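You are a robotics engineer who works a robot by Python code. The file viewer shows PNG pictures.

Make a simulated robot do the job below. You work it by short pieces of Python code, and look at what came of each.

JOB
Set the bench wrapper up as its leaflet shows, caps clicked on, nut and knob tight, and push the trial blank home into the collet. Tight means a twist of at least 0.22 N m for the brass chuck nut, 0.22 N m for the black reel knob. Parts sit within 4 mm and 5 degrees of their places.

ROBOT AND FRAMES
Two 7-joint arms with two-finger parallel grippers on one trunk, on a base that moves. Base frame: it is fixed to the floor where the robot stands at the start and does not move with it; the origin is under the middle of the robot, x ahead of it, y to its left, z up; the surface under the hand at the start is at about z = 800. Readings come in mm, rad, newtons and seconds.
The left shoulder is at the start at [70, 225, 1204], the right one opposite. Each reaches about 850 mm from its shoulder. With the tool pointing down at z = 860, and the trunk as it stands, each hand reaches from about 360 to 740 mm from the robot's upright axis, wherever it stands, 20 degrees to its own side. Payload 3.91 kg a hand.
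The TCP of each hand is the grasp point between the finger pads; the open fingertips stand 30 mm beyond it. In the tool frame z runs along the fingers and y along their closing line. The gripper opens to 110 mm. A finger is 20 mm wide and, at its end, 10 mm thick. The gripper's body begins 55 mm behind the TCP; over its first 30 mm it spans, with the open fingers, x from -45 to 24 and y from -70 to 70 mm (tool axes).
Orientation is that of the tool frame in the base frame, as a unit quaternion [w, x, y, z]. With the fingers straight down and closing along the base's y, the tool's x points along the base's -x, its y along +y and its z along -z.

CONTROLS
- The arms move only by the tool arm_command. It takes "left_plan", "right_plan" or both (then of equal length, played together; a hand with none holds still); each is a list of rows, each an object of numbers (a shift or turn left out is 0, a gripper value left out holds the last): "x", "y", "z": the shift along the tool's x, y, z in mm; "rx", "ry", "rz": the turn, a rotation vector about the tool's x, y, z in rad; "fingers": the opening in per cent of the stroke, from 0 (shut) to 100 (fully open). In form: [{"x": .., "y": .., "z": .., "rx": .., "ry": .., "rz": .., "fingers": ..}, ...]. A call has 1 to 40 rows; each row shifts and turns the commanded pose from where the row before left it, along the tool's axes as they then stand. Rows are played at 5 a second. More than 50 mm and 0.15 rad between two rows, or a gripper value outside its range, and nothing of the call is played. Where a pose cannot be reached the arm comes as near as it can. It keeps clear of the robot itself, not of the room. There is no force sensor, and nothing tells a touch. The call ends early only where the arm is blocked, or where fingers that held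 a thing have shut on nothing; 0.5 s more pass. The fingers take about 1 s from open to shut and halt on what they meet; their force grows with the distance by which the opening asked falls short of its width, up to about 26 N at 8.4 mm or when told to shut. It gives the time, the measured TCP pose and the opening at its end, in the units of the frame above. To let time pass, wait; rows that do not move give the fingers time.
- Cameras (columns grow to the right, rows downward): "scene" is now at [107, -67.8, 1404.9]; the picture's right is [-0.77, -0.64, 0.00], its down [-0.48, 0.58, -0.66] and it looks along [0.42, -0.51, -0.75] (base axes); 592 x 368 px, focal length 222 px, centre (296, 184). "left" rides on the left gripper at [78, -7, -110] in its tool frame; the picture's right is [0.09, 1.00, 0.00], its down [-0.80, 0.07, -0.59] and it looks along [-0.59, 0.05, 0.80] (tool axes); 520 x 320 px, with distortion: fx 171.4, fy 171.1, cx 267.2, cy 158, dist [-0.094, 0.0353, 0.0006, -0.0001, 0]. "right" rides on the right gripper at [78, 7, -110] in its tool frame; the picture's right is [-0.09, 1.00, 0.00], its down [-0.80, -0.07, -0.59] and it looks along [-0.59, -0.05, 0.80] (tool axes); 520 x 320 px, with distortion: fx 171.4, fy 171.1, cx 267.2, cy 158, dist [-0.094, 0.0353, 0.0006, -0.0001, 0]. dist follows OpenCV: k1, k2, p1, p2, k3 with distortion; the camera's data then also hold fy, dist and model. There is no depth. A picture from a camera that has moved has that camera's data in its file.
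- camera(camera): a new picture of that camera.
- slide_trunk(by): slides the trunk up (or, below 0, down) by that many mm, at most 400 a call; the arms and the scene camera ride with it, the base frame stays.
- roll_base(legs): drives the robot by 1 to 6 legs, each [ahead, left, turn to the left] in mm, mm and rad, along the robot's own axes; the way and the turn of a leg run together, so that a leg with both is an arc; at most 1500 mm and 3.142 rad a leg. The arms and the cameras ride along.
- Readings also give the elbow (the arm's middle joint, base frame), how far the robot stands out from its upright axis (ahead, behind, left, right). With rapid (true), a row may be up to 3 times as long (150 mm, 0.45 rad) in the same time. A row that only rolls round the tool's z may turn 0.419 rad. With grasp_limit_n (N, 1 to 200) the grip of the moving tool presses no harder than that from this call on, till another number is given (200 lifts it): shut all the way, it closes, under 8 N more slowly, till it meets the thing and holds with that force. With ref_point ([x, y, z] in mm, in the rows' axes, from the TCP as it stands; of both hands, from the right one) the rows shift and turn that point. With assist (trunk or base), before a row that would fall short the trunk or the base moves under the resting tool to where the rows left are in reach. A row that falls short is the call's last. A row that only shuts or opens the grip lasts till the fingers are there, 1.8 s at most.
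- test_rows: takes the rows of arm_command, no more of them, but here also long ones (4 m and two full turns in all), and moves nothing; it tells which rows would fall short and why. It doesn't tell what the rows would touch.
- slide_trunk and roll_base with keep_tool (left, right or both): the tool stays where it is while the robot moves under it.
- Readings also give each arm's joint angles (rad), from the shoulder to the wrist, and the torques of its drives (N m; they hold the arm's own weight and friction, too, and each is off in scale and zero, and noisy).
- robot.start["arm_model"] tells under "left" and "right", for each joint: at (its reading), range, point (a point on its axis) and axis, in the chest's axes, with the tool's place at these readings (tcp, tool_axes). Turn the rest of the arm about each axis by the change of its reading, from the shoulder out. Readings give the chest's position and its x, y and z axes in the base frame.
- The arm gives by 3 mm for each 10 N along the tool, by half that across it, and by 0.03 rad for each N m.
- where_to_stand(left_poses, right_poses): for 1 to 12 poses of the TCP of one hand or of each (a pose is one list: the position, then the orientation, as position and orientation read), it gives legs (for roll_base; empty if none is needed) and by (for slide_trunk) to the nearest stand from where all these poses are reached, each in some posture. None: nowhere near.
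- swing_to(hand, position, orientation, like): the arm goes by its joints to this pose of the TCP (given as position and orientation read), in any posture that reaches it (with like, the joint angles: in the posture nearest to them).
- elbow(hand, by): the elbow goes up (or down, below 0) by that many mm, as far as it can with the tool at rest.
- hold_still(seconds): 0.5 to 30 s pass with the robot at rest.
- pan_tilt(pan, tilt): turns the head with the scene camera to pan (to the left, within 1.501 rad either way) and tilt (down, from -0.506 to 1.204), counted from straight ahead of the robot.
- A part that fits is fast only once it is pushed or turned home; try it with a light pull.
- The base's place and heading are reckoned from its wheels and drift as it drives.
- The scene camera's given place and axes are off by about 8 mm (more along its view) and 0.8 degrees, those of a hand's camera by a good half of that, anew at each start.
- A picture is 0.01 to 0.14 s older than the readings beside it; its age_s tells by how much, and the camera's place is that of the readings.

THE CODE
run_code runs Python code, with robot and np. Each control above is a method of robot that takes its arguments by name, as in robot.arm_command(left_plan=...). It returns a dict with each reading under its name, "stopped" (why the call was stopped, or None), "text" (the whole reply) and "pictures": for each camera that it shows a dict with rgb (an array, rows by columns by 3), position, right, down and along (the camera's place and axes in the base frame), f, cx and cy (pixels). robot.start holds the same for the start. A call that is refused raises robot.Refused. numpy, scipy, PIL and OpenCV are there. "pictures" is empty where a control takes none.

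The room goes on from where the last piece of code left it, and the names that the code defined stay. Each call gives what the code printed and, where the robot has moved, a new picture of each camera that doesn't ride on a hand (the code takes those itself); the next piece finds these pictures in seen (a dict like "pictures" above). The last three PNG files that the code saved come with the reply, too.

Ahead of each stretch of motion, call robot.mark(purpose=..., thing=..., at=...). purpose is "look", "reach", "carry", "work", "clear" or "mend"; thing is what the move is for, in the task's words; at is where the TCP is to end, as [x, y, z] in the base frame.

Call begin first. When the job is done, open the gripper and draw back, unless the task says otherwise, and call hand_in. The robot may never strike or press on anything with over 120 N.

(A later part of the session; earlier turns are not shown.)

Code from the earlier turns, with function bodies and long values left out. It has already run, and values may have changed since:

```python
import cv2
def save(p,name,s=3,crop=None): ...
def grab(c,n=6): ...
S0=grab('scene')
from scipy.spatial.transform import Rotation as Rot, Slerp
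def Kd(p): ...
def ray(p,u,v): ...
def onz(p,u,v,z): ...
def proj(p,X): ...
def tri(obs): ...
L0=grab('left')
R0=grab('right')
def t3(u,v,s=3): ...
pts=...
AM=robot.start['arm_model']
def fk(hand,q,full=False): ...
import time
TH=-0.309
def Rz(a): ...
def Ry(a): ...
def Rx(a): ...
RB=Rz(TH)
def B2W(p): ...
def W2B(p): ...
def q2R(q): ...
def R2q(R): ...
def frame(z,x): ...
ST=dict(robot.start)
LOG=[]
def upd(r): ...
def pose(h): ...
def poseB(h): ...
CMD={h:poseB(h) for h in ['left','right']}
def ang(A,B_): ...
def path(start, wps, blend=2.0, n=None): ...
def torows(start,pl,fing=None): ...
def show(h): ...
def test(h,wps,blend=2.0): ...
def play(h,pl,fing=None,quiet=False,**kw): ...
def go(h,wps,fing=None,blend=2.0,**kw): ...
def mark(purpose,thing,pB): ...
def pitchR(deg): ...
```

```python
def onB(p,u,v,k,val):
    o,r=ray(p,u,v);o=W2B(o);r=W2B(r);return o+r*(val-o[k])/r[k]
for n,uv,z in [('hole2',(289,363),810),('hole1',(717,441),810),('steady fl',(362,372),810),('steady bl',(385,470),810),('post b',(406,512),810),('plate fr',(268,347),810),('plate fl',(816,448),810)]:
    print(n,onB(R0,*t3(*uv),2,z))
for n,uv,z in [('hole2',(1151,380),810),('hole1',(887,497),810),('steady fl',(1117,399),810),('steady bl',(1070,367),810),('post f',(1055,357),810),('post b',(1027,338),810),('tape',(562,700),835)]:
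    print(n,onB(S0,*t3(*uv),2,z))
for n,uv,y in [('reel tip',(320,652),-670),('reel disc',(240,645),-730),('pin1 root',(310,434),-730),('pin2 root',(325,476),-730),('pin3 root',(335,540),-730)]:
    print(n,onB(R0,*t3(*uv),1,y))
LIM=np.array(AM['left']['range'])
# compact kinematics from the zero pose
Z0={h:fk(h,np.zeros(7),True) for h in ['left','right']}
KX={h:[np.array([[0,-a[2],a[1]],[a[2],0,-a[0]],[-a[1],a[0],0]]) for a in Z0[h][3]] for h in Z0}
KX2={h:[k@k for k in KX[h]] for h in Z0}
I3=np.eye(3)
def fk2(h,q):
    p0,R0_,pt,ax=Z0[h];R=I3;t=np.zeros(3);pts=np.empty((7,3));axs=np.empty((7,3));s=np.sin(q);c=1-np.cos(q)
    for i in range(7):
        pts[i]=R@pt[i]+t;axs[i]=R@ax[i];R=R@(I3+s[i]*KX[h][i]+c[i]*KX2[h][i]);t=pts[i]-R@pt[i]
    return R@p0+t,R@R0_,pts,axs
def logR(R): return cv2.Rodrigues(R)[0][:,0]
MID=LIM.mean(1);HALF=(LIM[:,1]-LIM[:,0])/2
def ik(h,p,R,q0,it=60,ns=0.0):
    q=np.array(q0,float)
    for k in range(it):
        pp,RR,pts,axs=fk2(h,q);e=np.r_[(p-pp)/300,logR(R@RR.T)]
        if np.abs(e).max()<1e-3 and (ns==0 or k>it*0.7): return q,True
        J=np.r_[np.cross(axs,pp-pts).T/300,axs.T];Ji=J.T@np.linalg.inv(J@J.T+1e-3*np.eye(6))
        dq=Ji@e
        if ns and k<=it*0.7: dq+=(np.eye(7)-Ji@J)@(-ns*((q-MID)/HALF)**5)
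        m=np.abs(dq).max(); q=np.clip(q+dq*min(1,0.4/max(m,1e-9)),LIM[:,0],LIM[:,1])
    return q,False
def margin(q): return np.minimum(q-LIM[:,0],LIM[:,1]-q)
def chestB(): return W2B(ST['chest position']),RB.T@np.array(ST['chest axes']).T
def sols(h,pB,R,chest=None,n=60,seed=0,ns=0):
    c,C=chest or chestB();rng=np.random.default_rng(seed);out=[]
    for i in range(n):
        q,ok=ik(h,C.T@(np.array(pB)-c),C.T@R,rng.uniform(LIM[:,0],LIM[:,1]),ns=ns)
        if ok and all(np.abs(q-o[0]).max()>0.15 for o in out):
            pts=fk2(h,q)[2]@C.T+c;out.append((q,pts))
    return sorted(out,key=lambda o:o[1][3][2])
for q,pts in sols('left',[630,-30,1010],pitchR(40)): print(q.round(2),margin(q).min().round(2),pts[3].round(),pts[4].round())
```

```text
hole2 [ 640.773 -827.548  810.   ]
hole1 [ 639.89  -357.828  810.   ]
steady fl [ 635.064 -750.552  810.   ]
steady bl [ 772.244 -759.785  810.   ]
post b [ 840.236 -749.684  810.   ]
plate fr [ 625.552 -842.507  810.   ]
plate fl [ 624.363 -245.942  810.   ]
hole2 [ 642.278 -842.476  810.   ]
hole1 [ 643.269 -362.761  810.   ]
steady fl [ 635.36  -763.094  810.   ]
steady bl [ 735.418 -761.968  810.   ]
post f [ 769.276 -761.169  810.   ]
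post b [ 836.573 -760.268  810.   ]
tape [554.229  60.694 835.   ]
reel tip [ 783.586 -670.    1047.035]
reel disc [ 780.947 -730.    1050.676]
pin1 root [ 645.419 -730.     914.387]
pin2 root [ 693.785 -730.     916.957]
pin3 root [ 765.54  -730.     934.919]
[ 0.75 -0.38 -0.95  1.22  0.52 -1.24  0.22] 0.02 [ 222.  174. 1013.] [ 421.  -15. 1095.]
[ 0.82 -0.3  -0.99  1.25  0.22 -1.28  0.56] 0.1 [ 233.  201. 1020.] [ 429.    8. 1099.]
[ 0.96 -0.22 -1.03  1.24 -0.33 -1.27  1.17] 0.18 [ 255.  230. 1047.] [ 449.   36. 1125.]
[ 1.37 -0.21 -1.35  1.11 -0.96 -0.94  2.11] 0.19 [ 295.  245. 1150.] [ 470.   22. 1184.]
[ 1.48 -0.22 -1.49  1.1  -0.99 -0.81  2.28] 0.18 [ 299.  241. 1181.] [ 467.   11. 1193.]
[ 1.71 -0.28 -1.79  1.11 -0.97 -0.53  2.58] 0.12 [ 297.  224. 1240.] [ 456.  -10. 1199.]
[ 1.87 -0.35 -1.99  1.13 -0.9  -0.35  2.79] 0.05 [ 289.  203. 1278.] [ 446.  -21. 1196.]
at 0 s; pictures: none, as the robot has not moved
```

```python
# analytic-ish family by numeric continuation; score = best joint margin with elbow clear of body and bench
def down(yaw): return Rz(yaw)@np.diag([-1.,1,-1])
QN={'left':np.array([0.4,0.4,-0.3,1.5,0,-1.3,0]),'right':np.array([0.4,0.4,-0.3,1.5,0,-1.3,0])}
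def okself(h,pts):
    s=1 if h=='left' else -1
    m=1e9
    for a,b in [(3,4),(4,5)]:
        for t in np.linspace(0,1,5):
            p=pts[a]*(1-t)+pts[b]*t; m=min(m,np.hypot(max(p[0]-110,0),max(abs(p[1])-110,0)))
    return m
def best(h,pB,R,chest,n=8):
    c,C=chest;rng=np.random.default_rng(0);bb=(-1,None,None)
    for i in range(n):
        q0=np.clip(QN[h]+(rng.normal(size=7)*[.6,.5,.7,.4,.6,.9,1.5] if i else 0),LIM[:,0],LIM[:,1])
        q,ok=ik(h,C.T@(np.array(pB)-c),C.T@R,q0,it=40,ns=0.25)
        if not ok: continue
        pts=fk2(h,q)[2]; m=min(margin(q).min(),(okself(h,pts)-80)/100)
        if m>bb[0]: bb=(m,q,pts@C.T+c)
    return bb
s3,c3=0.5,0.866
tasks=[('right','collet',[400,-740,870],down(0)),('right','nut',[415,-440,835],down(0.5)),
('right','spindle',[670,-385,935],frame([0,1,0],[0,0,1])),
('right','blank',[525,-600,860],down(np.pi/2)),('right','blank in',[670,-560,955],down(np.pi/2)),
('left','orange',[455,-740,835],down(-0.8)),('left','white1',[435,-293,835],down(0)),('left','knob',[435,85,835],down(0)),('left','tape',[555,65,850],down(0)),
('left','pin1',[650,-700,915],frame([s3,-c3,0],[c3,s3,0])),('left','pin3',[765,-700,935],frame([s3,-c3,0],[c3,s3,0])),
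('left','pin1 ax',[650,-660,915],frame([0,-1,0],[-1,0,0])),('left','pin3 ax',[765,-710,935],frame([0,-1,0],[-1,0,0])),
('left','reel',[790,-700,1050],frame([0,-1,0],[0,0,1])),('left','leaflet',[630,-30,1010],pitchR(40))]
t0=time.time()
for st in [(100,-520,0,1204),(150,-520,0,1204),(150,-520,0,1300),(130,-450,-0.25,1250)]:
    print(st)
    for h,n,p,R in tasks:
        m,q,pts=best(h,p,R,(np.array([st[0],st[1],st[3]]),Rz(st[2])))
        print('  ',n,round(m,2),None if q is None else (q.round(2),pts[3].round(),pts[4].round()))
print(time.time()-t0)
print(robot.where_to_stand(left_poses=[list(map(float,B2W(p)))+R2q(RB@R) for h,n,p,R in tasks if h=='left'],right_poses=[list(map(float,B2W(p)))+R2q(RB@R) for h,n,p,R in tasks if h=='right'])['text'])
```

```text
(100, -520, 0, 1204)
   collet -1 None
   nut -0.14 (array([ 0.19, -0.01, -1.05,  1.84,  0.43, -1.97,  0.14]), array([ 235., -725.,  912.]), array([ 360., -481.,  995.]))
   spindle 0.66 (array([ 1.  ,  0.26, -1.36,  1.01, -0.3 ,  0.8 , -2.3 ]), array([ 418., -802., 1049.]), array([ 630., -627.,  971.]))
   blank -1 None
   blank in -1 None
   orange -1 None
   white1 0.07 (array([-0.32,  0.03, -0.02,  2.26,  0.06, -1.94, -0.02]), array([  93., -285.,  913.]), array([ 365., -295.,  998.]))
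   knob 0.29 (array([1.98, 0.51, 2.27, 1.52, 0.67, 0.39, 2.63]), array([ 407., -134., 1293.]), array([ 410.,   71., 1094.]))
   tape 0.16 (array([ 0.45,  0.35,  0.73,  1.28, -0.21, -1.85, -0.59]), array([ 302., -177.,  961.]), array([ 495.,   25., 1019.]))
   pin1 0.67 (array([ 0.9 ,  0.27, -1.61,  1.34,  0.35,  0.07, -0.57]), array([ 399., -233., 1021.]), array([ 514., -473.,  918.]))
   pin3 0.45 (array([ 1.  ,  0.05, -1.45,  0.83,  0.17,  0.34, -0.5 ]), array([ 422., -299., 1044.]), array([ 616., -485.,  947.]))
   pin1 ax 0.59 (array([ 0.84,  0.18, -1.04,  0.97, -0.7 ,  0.68,  2.03]), array([ 397., -255., 1013.]), array([ 629., -412.,  957.]))
   pin3 ax -1 None
   reel -1 None
   leaflet 0.56 (array([-0.41,  1.24,  0.59,  1.85, -0.9 , -0.27,  1.47]), array([ 149.,   -6., 1117.]), array([ 428.,  -10., 1177.]))
(150, -520, 0, 1204)
   collet -1 None
   nut -0.22 (array([ 0.15,  0.06, -1.17,  1.95,  0.42, -1.98,  0.27]), array([ 271., -744.,  909.]), array([ 366., -488.,  995.]))
   spindle 0.62 (array([ 0.87,  0.37, -1.26,  1.27, -0.37,  0.65, -2.38]), array([ 442., -834., 1026.]), array([ 639., -635.,  968.]))
   blank -1 None
   blank in -1 None
   orange -0.35 (array([ 0.3 , -0.4 , -1.16,  1.35,  0.44, -1.86, -0.04]), array([ 305., -427.,  950.]), array([ 403., -690., 1004.]))
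   white1 0.12 (array([-0.5 ,  0.19, -0.13,  2.4 ,  0.34, -1.89, -0.12]), array([  94., -238.,  936.]), array([ 364., -302., 1001.]))
   knob 0.38 (array([1.96, 0.51, 2.18, 1.63, 0.74, 0.3 , 2.55]), array([ 457., -133., 1291.]), array([ 417.,   73., 1097.]))
   tape 0.17 (array([2.01, 0.46, 2.39, 1.43, 0.57, 0.52, 2.72]), array([ 461., -147., 1303.]), array([ 521.,   50., 1105.]))
   pin1 0.73 (array([ 0.86,  0.33, -1.65,  1.51,  0.41, -0.02, -0.64]), array([ 437., -215., 1013.]), array([ 519., -470.,  914.]))
   pin3 0.58 (array([ 0.96,  0.18, -1.51,  1.12,  0.24,  0.18, -0.51]), array([ 464., -259., 1035.]), array([ 623., -478.,  942.]))
   pin1 ax 0.68 (array([ 0.68,  0.28, -0.97,  1.24, -0.69,  0.54,  2.04]), array([ 412., -227.,  984.]), array([ 633., -406.,  950.]))
   pin3 ax 0.25 (array([ 1.11, -0.15, -1.35,  0.37, -0.42,  1.  ,  2.29]), array([ 483., -357., 1079.]), array([ 723., -480.,  983.]))
   reel 0.43 (array([ 1.27,  0.03, -1.38,  0.7 , -0.3 ,  0.88, -2.1 ]), array([ 506., -303., 1119.]), array([ 740., -462., 1079.]))
   leaflet 0.47 (array([ 0.44,  2.04, -0.88,  2.04, -0.2 , -0.04,  1.87]), array([ 177.,  -18., 1319.]), array([ 428.,  -27., 1181.]))
(150, -520, 0, 1300)
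   collet 0.21 (array([-0.6 ,  0.32, -0.32,  2.3 ,  0.85, -1.67, -0.41]), array([  73., -833., 1053.]), array([ 331., -710., 1052.]))
   nut -0.41 (array([-0.08, -0.02, -0.82,  1.73, -0.57, -1.71,  0.89]), array([ 207., -722., 1001.]), array([ 402., -513., 1015.]))
   spindle 0.64 (array([ 0.87,  0.24, -1.51,  0.95, -0.08,  0.86, -2.32]), array([ 445., -795., 1111.]), array([ 629., -624.,  974.]))
   blank 0.14 (array([-0.1 ,  0.09, -0.49,  1.89,  0.17, -1.77, -1.24]), array([ 207., -760., 1001.]), array([ 455., -624., 1035.]))
   blank in 0.08 (array([ 0.4 , -0.16, -0.35,  1.5 , -0.01, -1.93, -1.18]), array([ 351., -688., 1037.]), array([ 605., -587., 1118.]))
   orange -0.51 (array([ 0.22, -0.38, -1.01,  1.15, -0.17, -1.59,  0.43]), array([ 289., -421., 1038.]), array([ 430., -669., 1023.]))
   white1 0.36 (array([-0.56,  0.05, -0.07,  2.16,  0.23, -1.6 , -0.14]), array([  76., -279., 1035.]), array([ 361., -304., 1023.]))
   knob 0.46 (array([-0.64,  1.42,  0.09,  1.36, -1.  , -0.01,  1.3 ]), array([ 208.,    4., 1253.]), array([ 435.,   86., 1100.]))
   tape 0.36 (array([ 0.3 ,  0.3 ,  0.66,  1.22,  0.55, -1.65, -1.26]), array([ 316., -193., 1034.]), array([ 532.,   -6., 1034.]))
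   pin1 0.61 (array([ 0.62,  0.2 , -1.51,  1.19,  0.37,  0.24, -0.79]), array([ 393., -252., 1059.]), array([ 508., -479.,  928.]))
   pin3 0.39 (array([ 0.8 , -0.01, -1.43,  0.73,  0.25,  0.45, -0.64]), array([ 435., -315., 1094.]), array([ 614., -490.,  954.]))
   pin1 ax 0.56 (array([ 0.72,  0.16, -1.15,  0.87, -0.6 ,  0.78,  1.91]), array([ 421., -264., 1080.]), array([ 632., -417.,  965.]))
   pin3 ax -1 None
   reel 0.15 (array([ 1.15, -0.23, -1.58,  0.19,  0.03,  1.15, -1.96]), array([ 481., -382., 1184.]), array([ 726., -479., 1076.]))
   leaflet 0.63 (array([-0.5 ,  0.87,  0.61,  1.89, -0.82, -0.35,  1.11]), array([ 144.,  -56., 1131.]), array([ 423.,   -7., 1169.]))
(130, -450, -0.25, 1250)
   collet 0.11 (array([ 1.23,  1.04, -1.64,  2.16, -1.36, -0.34,  2.4 ]), array([ 232., -964., 1194.]), array([ 418., -757., 1131.]))
   nut 0.16 (array([ 1.33, -0.07, -1.89,  1.72, -1.31, -0.28,  2.61]), array([ 429., -716., 1174.]), array([ 436., -441., 1097.]))
   spindle 0.44 (array([ 1.04,  0.03, -1.62,  0.77, -0.16,  1.04, -2.24]), array([ 393., -738., 1097.]), array([ 619., -613.,  975.]))
   blank 0.11 (array([ 0.09, -0.01, -0.51,  1.81,  0.13, -1.9 , -1.44]), array([ 188., -683.,  954.]), array([ 455., -610., 1026.]))
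   blank in 0.05 (array([ 0.61, -0.29, -0.39,  1.28,  0.02, -1.96, -1.36]), array([ 338., -638., 1028.]), array([ 602., -575., 1117.]))
   orange -1 None
   white1 0.18 (array([-0.57,  0.36, -0.3 ,  2.33,  0.83, -1.73, -0.12]), array([ 144., -117., 1001.]), array([ 362., -302., 1013.]))
   knob 0.39 (array([1.93, 0.72, 2.17, 1.77, 0.69, 0.11, 2.5 ]), array([ 502.,  -93., 1315.]), array([ 428.,   80., 1100.]))
   tape 0.22 (array([2.05, 0.65, 2.35, 1.61, 0.48, 0.34, 2.66]), array([ 503., -111., 1343.]), array([ 533.,   53., 1111.]))
   pin1 0.74 (array([ 0.8 ,  0.33, -1.65,  1.33,  0.59, -0.05, -0.61]), array([ 472., -222., 1047.]), array([ 520., -469.,  913.]))
   pin3 0.63 (array([ 0.92,  0.23, -1.54,  0.97,  0.41,  0.16, -0.45]), array([ 492., -259., 1070.]), array([ 624., -477.,  940.]))
   pin1 ax 0.73 (array([ 0.59,  0.33, -0.88,  1.16, -0.55,  0.54,  2.  ]), array([ 438., -209., 1017.]), array([ 634., -406.,  950.]))
   pin3 ax 0.1 (array([ 1.06, -0.13, -1.4 ,  0.14, -0.09,  1.08,  2.5 ]), array([ 488., -368., 1109.]), array([ 712., -485.,  975.]))
   reel 0.59 (array([ 1.17,  0.19, -1.3 ,  0.71, -0.25,  0.8 , -2.15]), array([ 529., -280., 1138.]), array([ 745., -458., 1080.]))
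   leaflet 0.35 (array([-0.61,  0.58,  1.05,  2.14, -1.12, -0.49,  1.24]), array([ 171.,  -41., 1046.]), array([ 426.,    3., 1166.]))
2.2661798000335693
legs: [[75.0, -600.0, 0.0], [0.0, 0.0, -0.524]]
by: 100.0
at 0 s; pictures: scene
```

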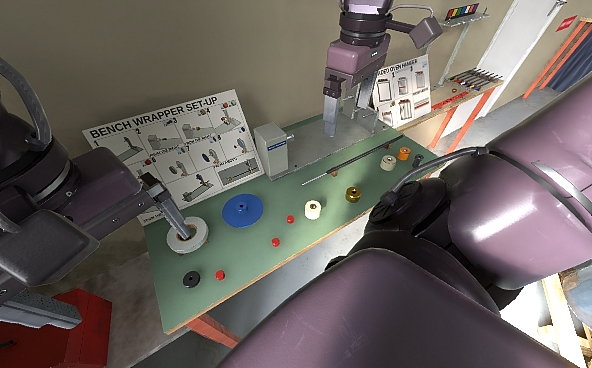

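```python
for uv,z in [((1575,870),130),((1610,1010),130),((1680,830),130),((1690,850),800),((1320,450),0),((1350,452),0)]:
    print(uv,onB(S0,*t3(*uv),2,z))
print('leg R',onB(R0,*t3(570,95),2,0),'leg L',onB(R0,*t3(988,203),2,0),onB(L0,*t3(808,202),2,0))
for z in (150,250,350): print('base front',onz(R0,*t3(1000,127),z),onz(L0,*t3(778,128),z),onz(R0,*t3(1078,123),z),onz(L0,*t3(855,133),z))
def tilt(az,deg,yaw): # down(yaw) leaned so that tool z points toward azimuth az
    return Rot.from_rotvec(np.radians(deg)*np.array([np.sin(az),-np.cos(az),0])).as_matrix()@down(yaw)
tA=[('right','collet',[400,-740,870],down(0)),('right','collet up',[400,-740,970],down(0)),('right','nut',[415,-440,840],down(0.5)),('right','nut up',[415,-440,940],down(0.5)),
('right','spindle',[675,-385,935],frame([0,1,0],[0,0,1])),('left','leaflet',[630,-30,1010],pitchR(40))]
for st in [(40,-330,0,1204),(80,-380,0,1260),(60,-330,0,1260),(60,-400,0.15,1260),(60,-430,0.309,1260),(40,-430,0.309,1300)]:
    print(st)
    for h,n,p,R in tA:
        m,q,pts=best(h,p,R,(np.array([st[0],st[1],st[3]]),Rz(st[2])),n=20)
        print('  ',n,round(m,2),None if q is None else (q.round(2),pts[3].round(),pts[4].round()))
```

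```text
(1575, 870) [ -236.738 -1264.227   130.   ]
(1610, 1010) [ -366.229 -1079.343   130.   ]
(1680, 830) [ -308.899 -1506.767   130.   ]
(1690, 850) [ -93.956 -718.808  800.   ]
(1320, 450) [  780.862 -2111.724     0.   ]
(1350, 452) [  722.565 -2184.437     0.   ]
leg R [ 382.713 -820.535   -0.   ] leg L [386.678 124.213   0.   ] [386.682 119.347   0.   ]
base front [247.111 -37.258 150.   ] [259.439 -75.994 150.   ] [249.612 112.913 150.   ] [254.508  69.904 150.   ]
base front [242.673 -69.687 250.   ] [256.716 -72.337 250.   ] [244.956  67.445 250.   ] [252.217  60.762 250.   ]
base front [ 238.235 -102.115  350.   ] [253.993 -68.679 350.   ] [240.301  21.977 350.   ] [249.927  51.621 350.   ]
(40, -330, 0, 1204)
   collet 0.48 (array([-0.51,  1.94,  0.03,  2.01, -0.99,  0.09,  2.14]), array([ 177., -833., 1290.]), array([ 396., -734., 1135.]))
   collet up 0.35 (array([-0.11,  2.07, -0.11,  2.1 , -1.12,  0.32,  2.17]), array([ 143., -817., 1344.]), array([ 387., -721., 1231.]))
   nut 0.19 (array([ 1.53,  0.6 , -1.88,  1.99, -1.27, -0.16,  2.44]), array([ 365., -708., 1189.]), array([ 427., -442., 1104.]))
   nut up -1 None
   spindle 0.72 (array([ 1.13,  0.45, -1.59,  0.76,  0.05,  1.26, -1.97]), array([ 360., -665., 1085.]), array([ 609., -598.,  963.]))
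   leaflet 0.55 (array([ 1.09,  1.23, -1.07,  1.96, -0.88, -0.61,  1.96]), array([ 215.,  174., 1158.]), array([ 448.,   10., 1184.]))
(80, -380, 0, 1260)
   collet 0.19 (array([ 0.26,  1.44, -0.65,  2.07, -1.28, -0.3 ,  2.09]), array([ 176., -899., 1215.]), array([ 411., -759., 1132.]))
   collet up 0.15 (array([ 2.32, -0.22,  2.41,  2.31,  0.66,  0.19,  2.86]), array([ 375., -551., 1451.]), array([ 386., -736., 1234.]))
   nut 0.19 (array([ 1.31,  0.44, -1.85,  1.91, -1.28, -0.35,  2.52]), array([ 416., -715., 1185.]), array([ 440., -443., 1101.]))
   nut up -1 None
   spindle 0.8 (array([ 1.01,  0.41, -1.57,  0.83, -0.01,  1.15, -2.13]), array([ 389., -704., 1112.]), array([ 617., -606.,  971.]))
   leaflet 0.52 (array([ 0.02,  0.85,  0.12,  2.  , -0.91, -0.75,  1.36]), array([ 172.,   74., 1065.]), array([ 436.,   20., 1159.]))
(60, -330, 0, 1260)
   collet 0.21 (array([ 0.18,  1.47, -0.56,  1.93, -1.26, -0.22,  1.93]), array([ 152., -850., 1224.]), array([ 406., -755., 1133.]))
   collet up 0.19 (array([ 2.24, -0.12,  2.3 ,  2.15,  0.72,  0.26,  2.82]), array([ 372., -533., 1435.]), array([ 382., -734., 1233.]))
   nut 0.2 (array([ 1.29,  0.62, -1.81,  1.93, -1.27, -0.35,  2.36]), array([ 372., -711., 1187.]), array([ 440., -447., 1100.]))
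   nut up 0.17 (array([ 1.69,  0.62, -1.9 ,  2.13, -1.29, -0.06,  2.56]), array([ 382., -712., 1284.]), array([ 420., -440., 1205.]))
   spindle 0.63 (array([ 1.03,  0.4 , -1.56,  0.66, -0.04,  1.3 , -2.14]), array([ 372., -651., 1116.]), array([ 614., -595.,  974.]))
   leaflet 0.54 (array([ 0.14,  0.59,  0.07,  1.97, -0.93, -0.96,  1.2 ]), array([ 184.,   65., 1017.]), array([ 437.,   27., 1143.]))
(60, -400, 0.15, 1260)
   collet 0.14 (array([-0.74,  1.34,  0.37,  2.12, -1.32, -0.34,  2.1 ]), array([ 177., -905., 1203.]), array([ 413., -762., 1131.]))
   collet up 0.15 (array([ 2.28, -0.15,  2.29,  2.35,  0.7 ,  0.16,  2.86]), array([ 388., -544., 1445.]), array([ 389., -737., 1234.]))
   nut 0.17 (array([-0.1 ,  0.24, -0.64,  2.02,  0.53, -1.83, -0.2 ]), array([ 157., -671.,  966.]), array([ 346., -461., 1011.]))
   nut up -1 None
   spindle 0.88 (array([ 0.97,  0.57, -1.53,  0.91,  0.1 ,  1.1 , -2.05]), array([ 398., -721., 1113.]), array([ 616., -609.,  966.]))
   leaflet 0.7 (array([ 1.3 ,  1.18, -1.5 ,  1.82, -0.56, -0.46,  1.77]), array([ 181.,  120., 1225.]), array([ 437.,    2., 1181.]))
(60, -430, 0.309, 1260)
   collet 0.14 (array([-0.48, -0.08,  0.52,  2.28,  0.6 , -1.87, -0.77]), array([  71., -646.,  987.]), array([ 348., -690., 1038.]))
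   collet up 0.05 (array([ 2.22, -0.1 ,  2.14,  2.46,  0.79,  0.09,  2.82]), array([ 422., -535., 1434.]), array([ 394., -738., 1235.]))
   nut 0.19 (array([-0.18,  0.25, -0.56,  2.08,  0.49, -1.82, -0.08]), array([ 178., -695.,  970.]), array([ 349., -470., 1012.]))
   nut up -1 None
   spindle 1.0 (array([ 0.92,  0.77, -1.56,  1.08,  0.32,  0.98, -1.92]), array([ 426., -751., 1122.]), array([ 617., -617.,  956.]))
   leaflet 0.88 (array([ 1.33,  0.94, -1.51,  1.63, -0.58, -0.37,  1.7 ]), array([ 163.,   84., 1216.]), array([ 433.,   -3., 1180.]))
(40, -430, 0.309, 1300)
   collet 0.22 (array([-0.42, -0.04,  0.46,  2.13,  0.76, -1.79, -0.88]), array([  70., -651., 1019.]), array([ 353., -684., 1044.]))
   collet up 0.12 (array([2.15, 0.  , 2.28, 2.35, 0.69, 0.01, 2.89]), array([ 423., -559., 1455.]), array([ 399., -740., 1235.]))
   nut 0.2 (array([-0.13,  0.21, -0.57,  1.91,  0.74, -1.73, -0.33]), array([ 167., -679., 1006.]), array([ 342., -453., 1018.]))
   nut up 0.02 (array([-0.17,  0.06, -0.33,  2.17, -0.  , -1.99,  0.15]), array([ 145., -642., 1002.]), array([ 360., -481., 1099.]))
   spindle 0.77 (array([ 0.84,  0.61, -1.36,  0.8 ,  0.02,  1.13, -2.18]), array([ 405., -710., 1132.]), array([ 619., -607.,  974.]))
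   leaflet 0.99 (array([ 1.27,  0.86, -1.53,  1.5 , -0.48, -0.35,  1.63]), array([ 163.,   72., 1238.]), array([ 432.,   -4., 1179.]))
at 0 s; pictures: none, as the robot has not moved
```

```python
def leg_to(XB,YB,hB):
    x,y,h=ST['robot x, y, heading'];d=Rz(-h)@(B2W([XB,YB,0])-np.array([x,y,0]));th=TH+hB-h
    V=np.array([[np.sin(th)/th,-(1-np.cos(th))/th],[(1-np.cos(th))/th,np.sin(th)/th]]) if abs(th)>1e-6 else np.eye(2)
    a=np.linalg.solve(V,d[:2]);return [float(a[0]),float(a[1]),float(th)]
PIC={'S0':S0,'L0':L0,'R0':R0}
for k,c in [('S0','scene'),('L0','left'),('R0','right')]: PIC[k]['cam']=c;PIC[k]['st']=dict(ST);PIC[k]['cmd']=dict(CMD)
def snap(name,c,s=3,n=6):
    p=grab(c,n);p['cam']=c;p['st']={k:v for k,v in ST.items() if k not in('pictures','arm_model')};p['cmd']=dict(CMD);PIC[name]=p;globals()[name]=p
    if s: save(p,name+'.png',s)
    return p
mark('reach','bench wrapper and its collet',[313,-751,1192])
r=upd(robot.roll_base(legs=[leg_to(40,-330,0)]));print(r['text'])
r=upd(robot.pan_tilt(pan=-0.1,tilt=0.8));print(r['text'])
for h in CMD: CMD[h]=poseB(h)
snap('S1','scene');snap('L1','left');snap('R1','right')
```

```text
time_s: 2.9
left_position: [223.3, -442.7, 1180.3]
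left_orientation: [-0.001, 0.154, 0.988, 0.002]
left_opening: 109.8
left_joint angles: [2.929, 0.168, -2.042, 2.021, -0.614, 1.096, -2.615]
left_joint torques: [7.6, 5.38, 2.18, -7.82, 0.0, -0.07, 0.08]
left_elbow: [158.1, -117.2, 1494.1]
right_position: [72.4, -806.0, 1189.5]
right_orientation: [-0.001, 0.153, 0.988, 0.002]
right_opening: 109.8
right_joint angles: [0.494, 2.531, -0.178, 2.131, -1.463, 0.948, 1.841]
right_joint torques: [1.85, 7.65, 4.9, -5.42, -0.07, 0.14, -0.01]
right_elbow: [-209.7, -695.1, 1429.3]
trunk travel left (down, up): [-699.0, 241.0]
robot x, y, heading: [-57.5, -324.3, -0.31]
stands out: [357.0, 265.0, 326.0, 491.0]
chest position: [-58.8, -326.1, 1204.1]
chest axes: [[0.9528, -0.3037, -0.0018], [0.3037, 0.9528, 0.0028], [0.0009, -0.0033, 1.0]]
head pan, tilt: [-0.878, 0.848]
time_s: 4.5
left_position: [223.4, -441.2, 1180.5]
left_orientation: [-0.001, 0.154, 0.988, 0.001]
left_opening: 109.8
left_joint angles: [2.929, 0.169, -2.044, 2.023, -0.614, 1.096, -2.615]
left_joint torques: [6.97, 4.87, 2.5, -7.96, 0.03, -0.01, 0.14]
left_elbow: [158.1, -117.2, 1494.1]
right_position: [73.8, -802.8, 1190.7]
right_orientation: [-0.001, 0.153, 0.988, 0.001]
right_opening: 109.8
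right_joint angles: [0.494, 2.531, -0.176, 2.133, -1.463, 0.948, 1.843]
right_joint torques: [2.3, 7.17, 4.7, -5.83, -0.05, 0.06, -0.06]
right_elbow: [-209.7, -695.1, 1429.3]
trunk travel left (down, up): [-699.0, 241.0]
robot x, y, heading: [-57.5, -324.3, -0.31]
stands out: [357.0, 265.0, 329.0, 489.0]
chest position: [-59.1, -324.7, 1203.3]
chest axes: [[0.9528, -0.3035, -0.0019], [0.3035, 0.9528, 0.0016], [0.0014, -0.0021, 1.0]]
head pan, tilt: [-0.099, 0.801]
at 4 s; pictures: scene, S1.png, L1.png, R1.png
```

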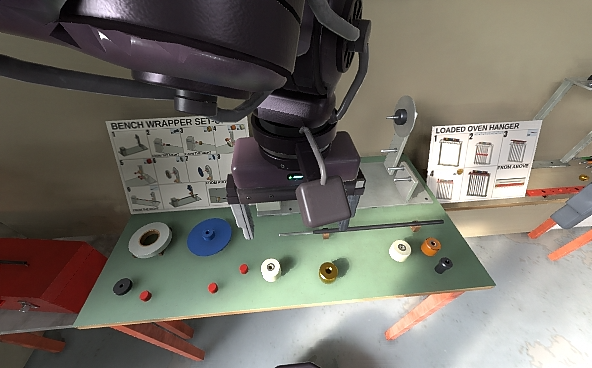

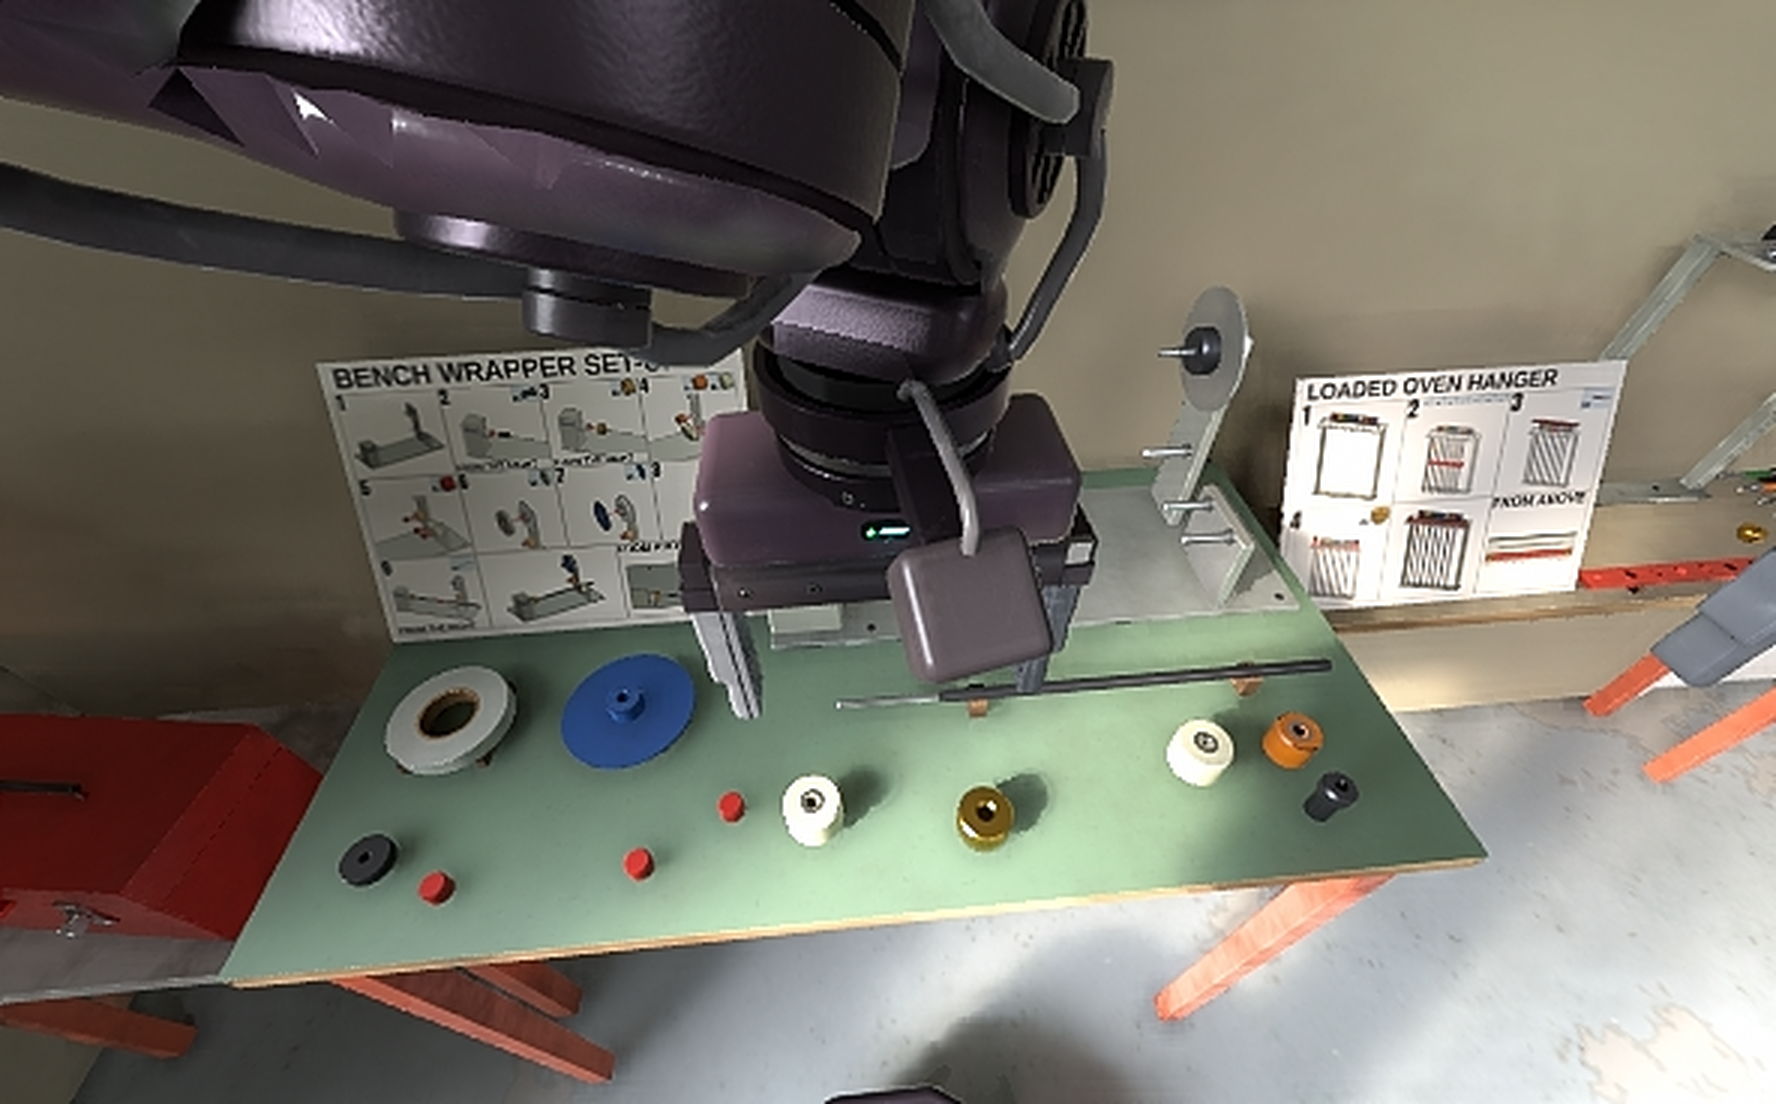

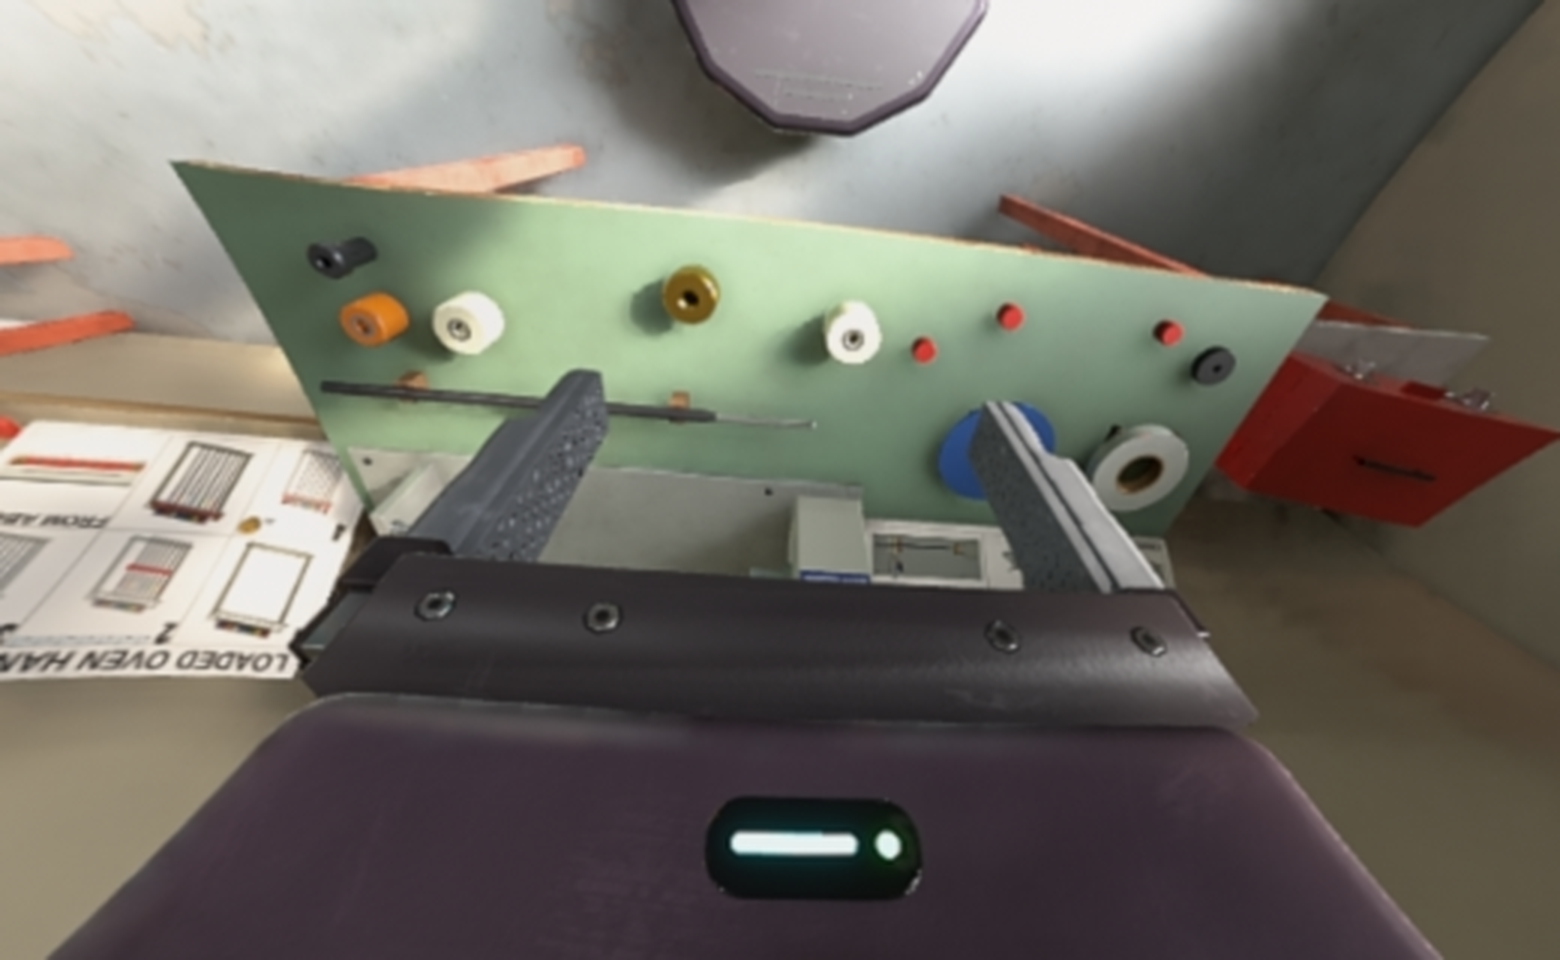

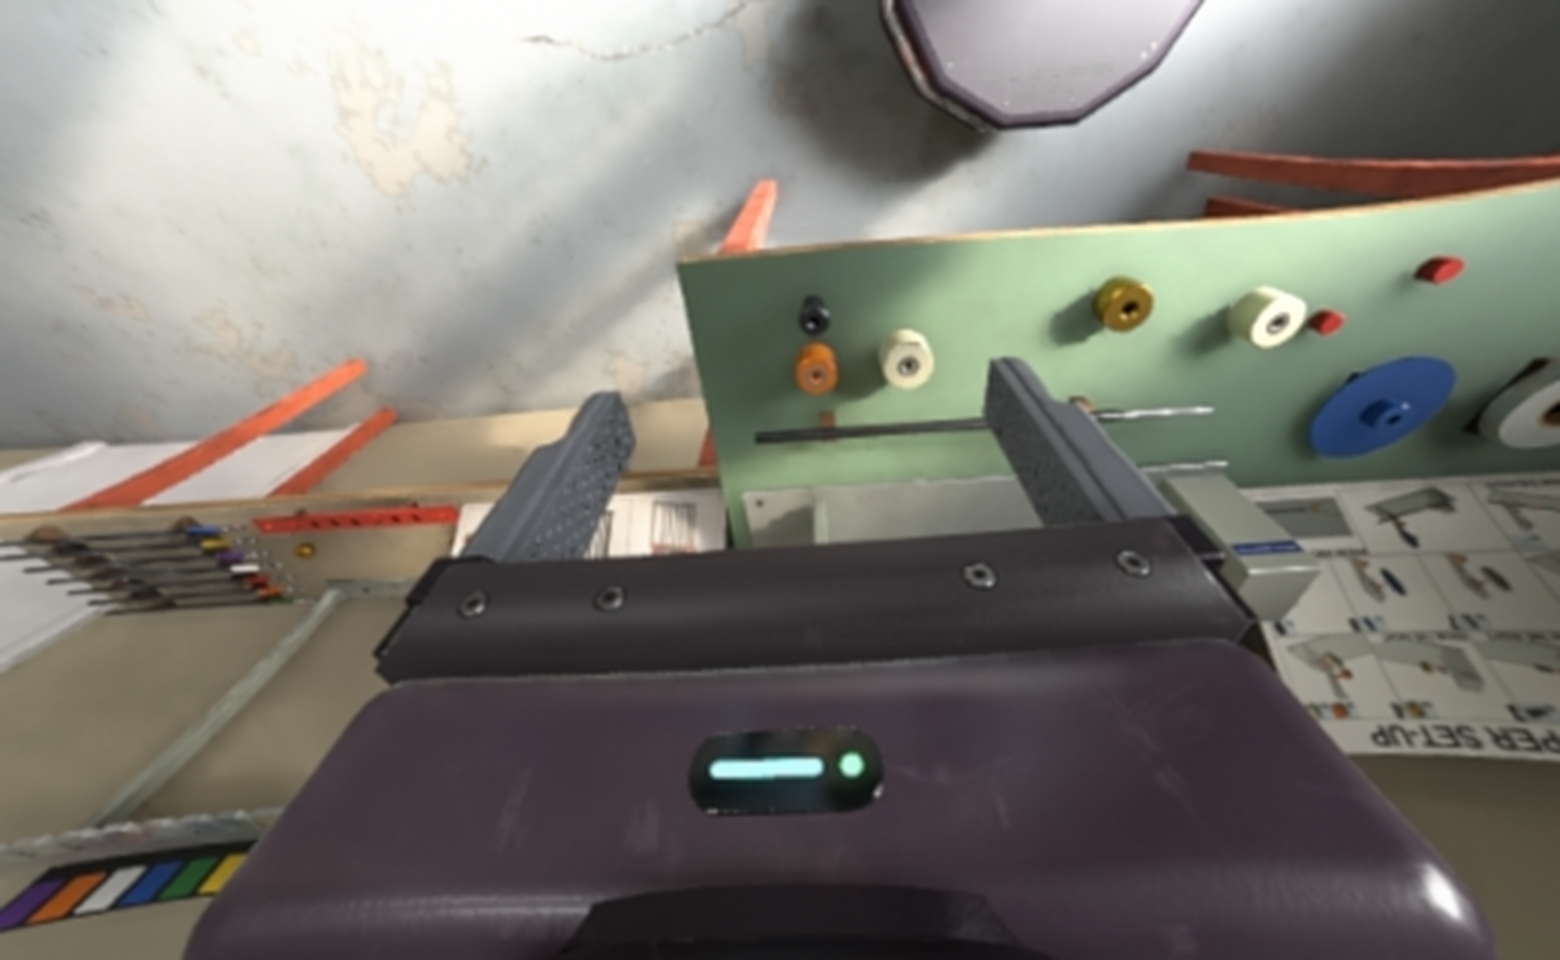

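```python
print(CMD)
for n in ['L1','R1']:
    p=PIC[n];h=p['cam'];pp,R=pose(h);print(n,R.T@(p['position']-pp),p['position'])
test('left',[([640,-45,1110],pitchR(50))])
test('left',[([640,-45,1110],pitchR(50)),([660,-45,1015],pitchR(52))])
for q,pts in sols('left',[660,-45,1015],pitchR(52),n=100): print(q.round(2),margin(q).min().round(2),pts[3].round(),pts[4].round())
for k,o in {'tl':[(S0,246,391),(S1,316,363)],'bl':[(S0,431,678),(S1,393,643)],'tr':[(S0,703,267),(S1,742,349),(L0,248,731)]}.items():
    X,e=tri([(p,*t3(u,v)) for p,u,v in o]);print(k,W2B(X),e)
```

```text
{'left': (array([ 346.991, -352.367, 1180.5  ]), array([[-1.   ,  0.   , -0.002],
       [ 0.   ,  1.   ,  0.002],
       [ 0.002,  0.002, -1.   ]])), 'right': (array([ 314.441, -742.335, 1190.7  ]), array([[-1.   , -0.002, -0.002],
       [-0.002,  1.   ,  0.002],
       [ 0.002,  0.002, -1.   ]]))}
L1 [  77.72    -6.407 -109.734] [ 147.6 -423.9 1290.4]
R1 [  77.817    5.578 -110.813] [   1.5 -774.2 1301.7]
12 left hand would fall short: row 5, 6, 7, 8, 9, 10, 11 (row 5: joint 1, 7 at its end (1 is at the shoulder); short by 9.0 mm and 0.017 rad; another posture of the arm reaches the last pose; with assist the robot looks for a place from which the rows are in reach)
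14 left hand would fall short: row 5, 6, 7, 8, 9, 10, 11 (row 5: joint 1, 7 at its end (1 is at the shoulder); short by 12.0 mm and 0.017 rad; another posture of the arm reaches the last pose; with assist the robot looks for a place from which the rows are in reach)
[ 0.47 -0.04  0.18  1.82 -0.04 -1.63 -0.15] 0.36 [ 264. -108.  945.] [ 487.  -56. 1116.]
[ 0.47 -0.01  0.11  1.82  0.22 -1.63 -0.33] 0.38 [ 264. -101.  945.] [ 490.  -69. 1118.]
[ 0.48 -0.06  0.23  1.82 -0.22 -1.63 -0.02] 0.34 [ 266. -113.  947.] [ 487.  -46. 1115.]
[ 0.49  0.02  0.04  1.81  0.47 -1.64 -0.51] 0.37 [268. -93. 948.] [ 495.  -81. 1121.]
[ 0.53 -0.1   0.34  1.79 -0.65 -1.64  0.29] 0.31 [ 277. -122.  954.] [ 490.  -24. 1116.]
[ 0.59 -0.12  0.43  1.75 -0.99 -1.67  0.54] 0.28 [ 290. -129.  965.] [ 497.   -7. 1120.]
[ 0.65  0.18 -0.23  1.65  1.47 -1.75 -1.23] 0.0 [304. -50. 979.] [ 532. -114. 1139.]
[ 0.66 -0.16  0.53  1.68 -1.31 -1.71  0.78] 0.15 [ 307. -137.  980.] [ 508.    7. 1124.]
[ 0.71 -0.18  0.58  1.65 -1.47 -1.75  0.88] 0.0 [ 317. -143.  989.] [ 514.   12. 1125.]
[ 0.91  0.79 -0.52  1.65 -1.47 -0.77  1.91] 0.0 [ 293.  105. 1083.] [ 524.    4. 1218.]
[ 1.05  0.9  -0.76  1.67 -1.36 -0.64  1.99] 0.1 [ 289.  126. 1118.] [ 520.   -4. 1223.]
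[ 1.32  1.   -1.16  1.7  -1.22 -0.49  2.08] 0.24 [ 284.  142. 1168.] [ 516.  -14. 1228.]
[ 1.45  1.02 -1.32  1.71 -1.17 -0.44  2.12] 0.3 [ 283.  145. 1187.] [ 514.  -18. 1229.]
[ 1.68  1.02 -1.62  1.73 -1.07 -0.36  2.19] 0.39 [ 282.  146. 1221.] [ 512.  -24. 1230.]
[ 1.85  1.01 -1.85  1.74 -1.   -0.3   2.25] 0.47 [ 281.  143. 1247.] [ 510.  -28. 1230.]
[-1.15  2.17  1.1   1.75 -0.92 -0.25  2.3 ] 0.0 [ 281.  138. 1270.] [ 508.  -31. 1230.]
[ 2.02  0.96 -2.09  1.76 -0.91 -0.24  2.32] 0.48 [ 281.  136. 1276.] [ 507.  -32. 1230.]
[-0.96  2.25  0.82  1.77 -0.8  -0.17  2.39] 0.19 [ 282.  124. 1308.] [ 505.  -36. 1229.]
[ 2.29  0.81 -2.49  1.78 -0.7  -0.13  2.47] 0.08 [ 283.  109. 1333.] [ 503.  -39. 1228.]
[-0.78  2.41  0.53  1.79 -0.61 -0.09  2.53] 0.16 [ 284.   93. 1355.] [ 501.  -41. 1227.]
[ 2.33 -0.4   2.56  1.79  0.62 -0.09 -2.87] 0.0 [ 325. -206. 1385.] [ 502.  -47. 1228.]
[-0.69  2.57  0.32  1.81 -0.44 -0.03  2.66] 0.0 [ 287.   58. 1388.] [ 499.  -44. 1225.]
tl [ 833.563  174.71  1062.214] [0.2, 0.2]
bl [679.641 173.663 801.512] [1.1, 1.1]
tr [ 814.561 -244.563 1072.952] [3.7, 8.2, 8.2]
at 4 s; pictures: scene
```

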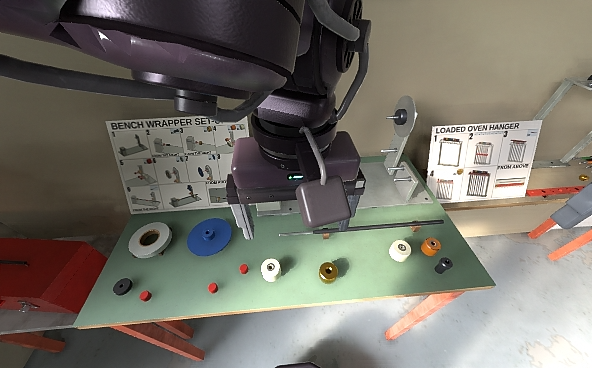

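```python
w=[([520,-170,1130],pitchR(52)@Rz(-np.pi/2)),([650,-110,965],pitchR(12)@Rz(-np.pi))]
test('left',w)
for q,pts in sols('left',w[1][0],w[1][1],n=40): print(q.round(2),margin(q).min().round(2),pts[3].round(),pts[4].round())
```

```text
27 every row is in reach
[-0.04 -0.15  0.06  1.95 -0.04 -0.55  3.  ] 0.0 [ 119. -144.  906.] [ 393. -115.  980.]
[-0.02  0.19 -0.15  1.95  0.14 -0.56 -3.  ] 0.0 [123. -47. 908.] [ 394. -105.  979.]
[ 0.08  0.55 -0.42  1.94  0.32 -0.6  -2.7 ] 0.31 [149.  48. 945.] [396. -92. 980.]
[ 0.32  0.84 -0.79  1.94  0.47 -0.68 -2.4 ] 0.58 [ 189.  113. 1008.] [400. -78. 983.]
[ 0.64  0.99 -1.2   1.93  0.55 -0.74 -2.18] 0.58 [ 224.  140. 1063.] [404. -69. 987.]
[ 1.14  1.03 -1.79  1.92  0.62 -0.83 -1.93] 0.59 [ 263.  147. 1129.] [410. -58. 996.]
[ 1.59  0.94 -2.32  1.92  0.65 -0.92 -1.67] 0.25 [ 300.  133. 1193.] [ 418.  -51. 1009.]
[ 1.78  0.83 -2.55  1.92  0.64 -0.97 -1.48] 0.01 [ 320.  113. 1230.] [ 424.  -48. 1019.]
[-1.14  2.57  0.29  1.93  0.54 -1.07 -1.08] 0.0 [ 350.   58. 1292.] [ 435.  -52. 1042.]
at 4 s; pictures: scene
```

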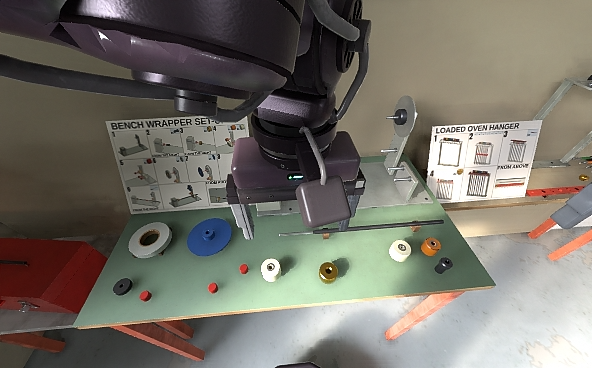

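```python
mark('look','leaflet',w[1][0])
go('left',w)
snap('S2','scene');snap('L2','left',3.4)
```

```text
left t 10.7 B [ 650.  -111.   965.3] err [ 0.  -1.   0.3] rot err [0.001 0.003 0.001] open 109.8 
  q [1.457, 0.99, -2.157, 1.937, 0.646, -0.89, -1.77] tau [14.08, 0.64, 8.14, 0.87, 1.78, 0.12, 0.09] chest [-56.8, -323.1, 1202.5]
at 11 s; pictures: scene, S2.png, L2.png
```

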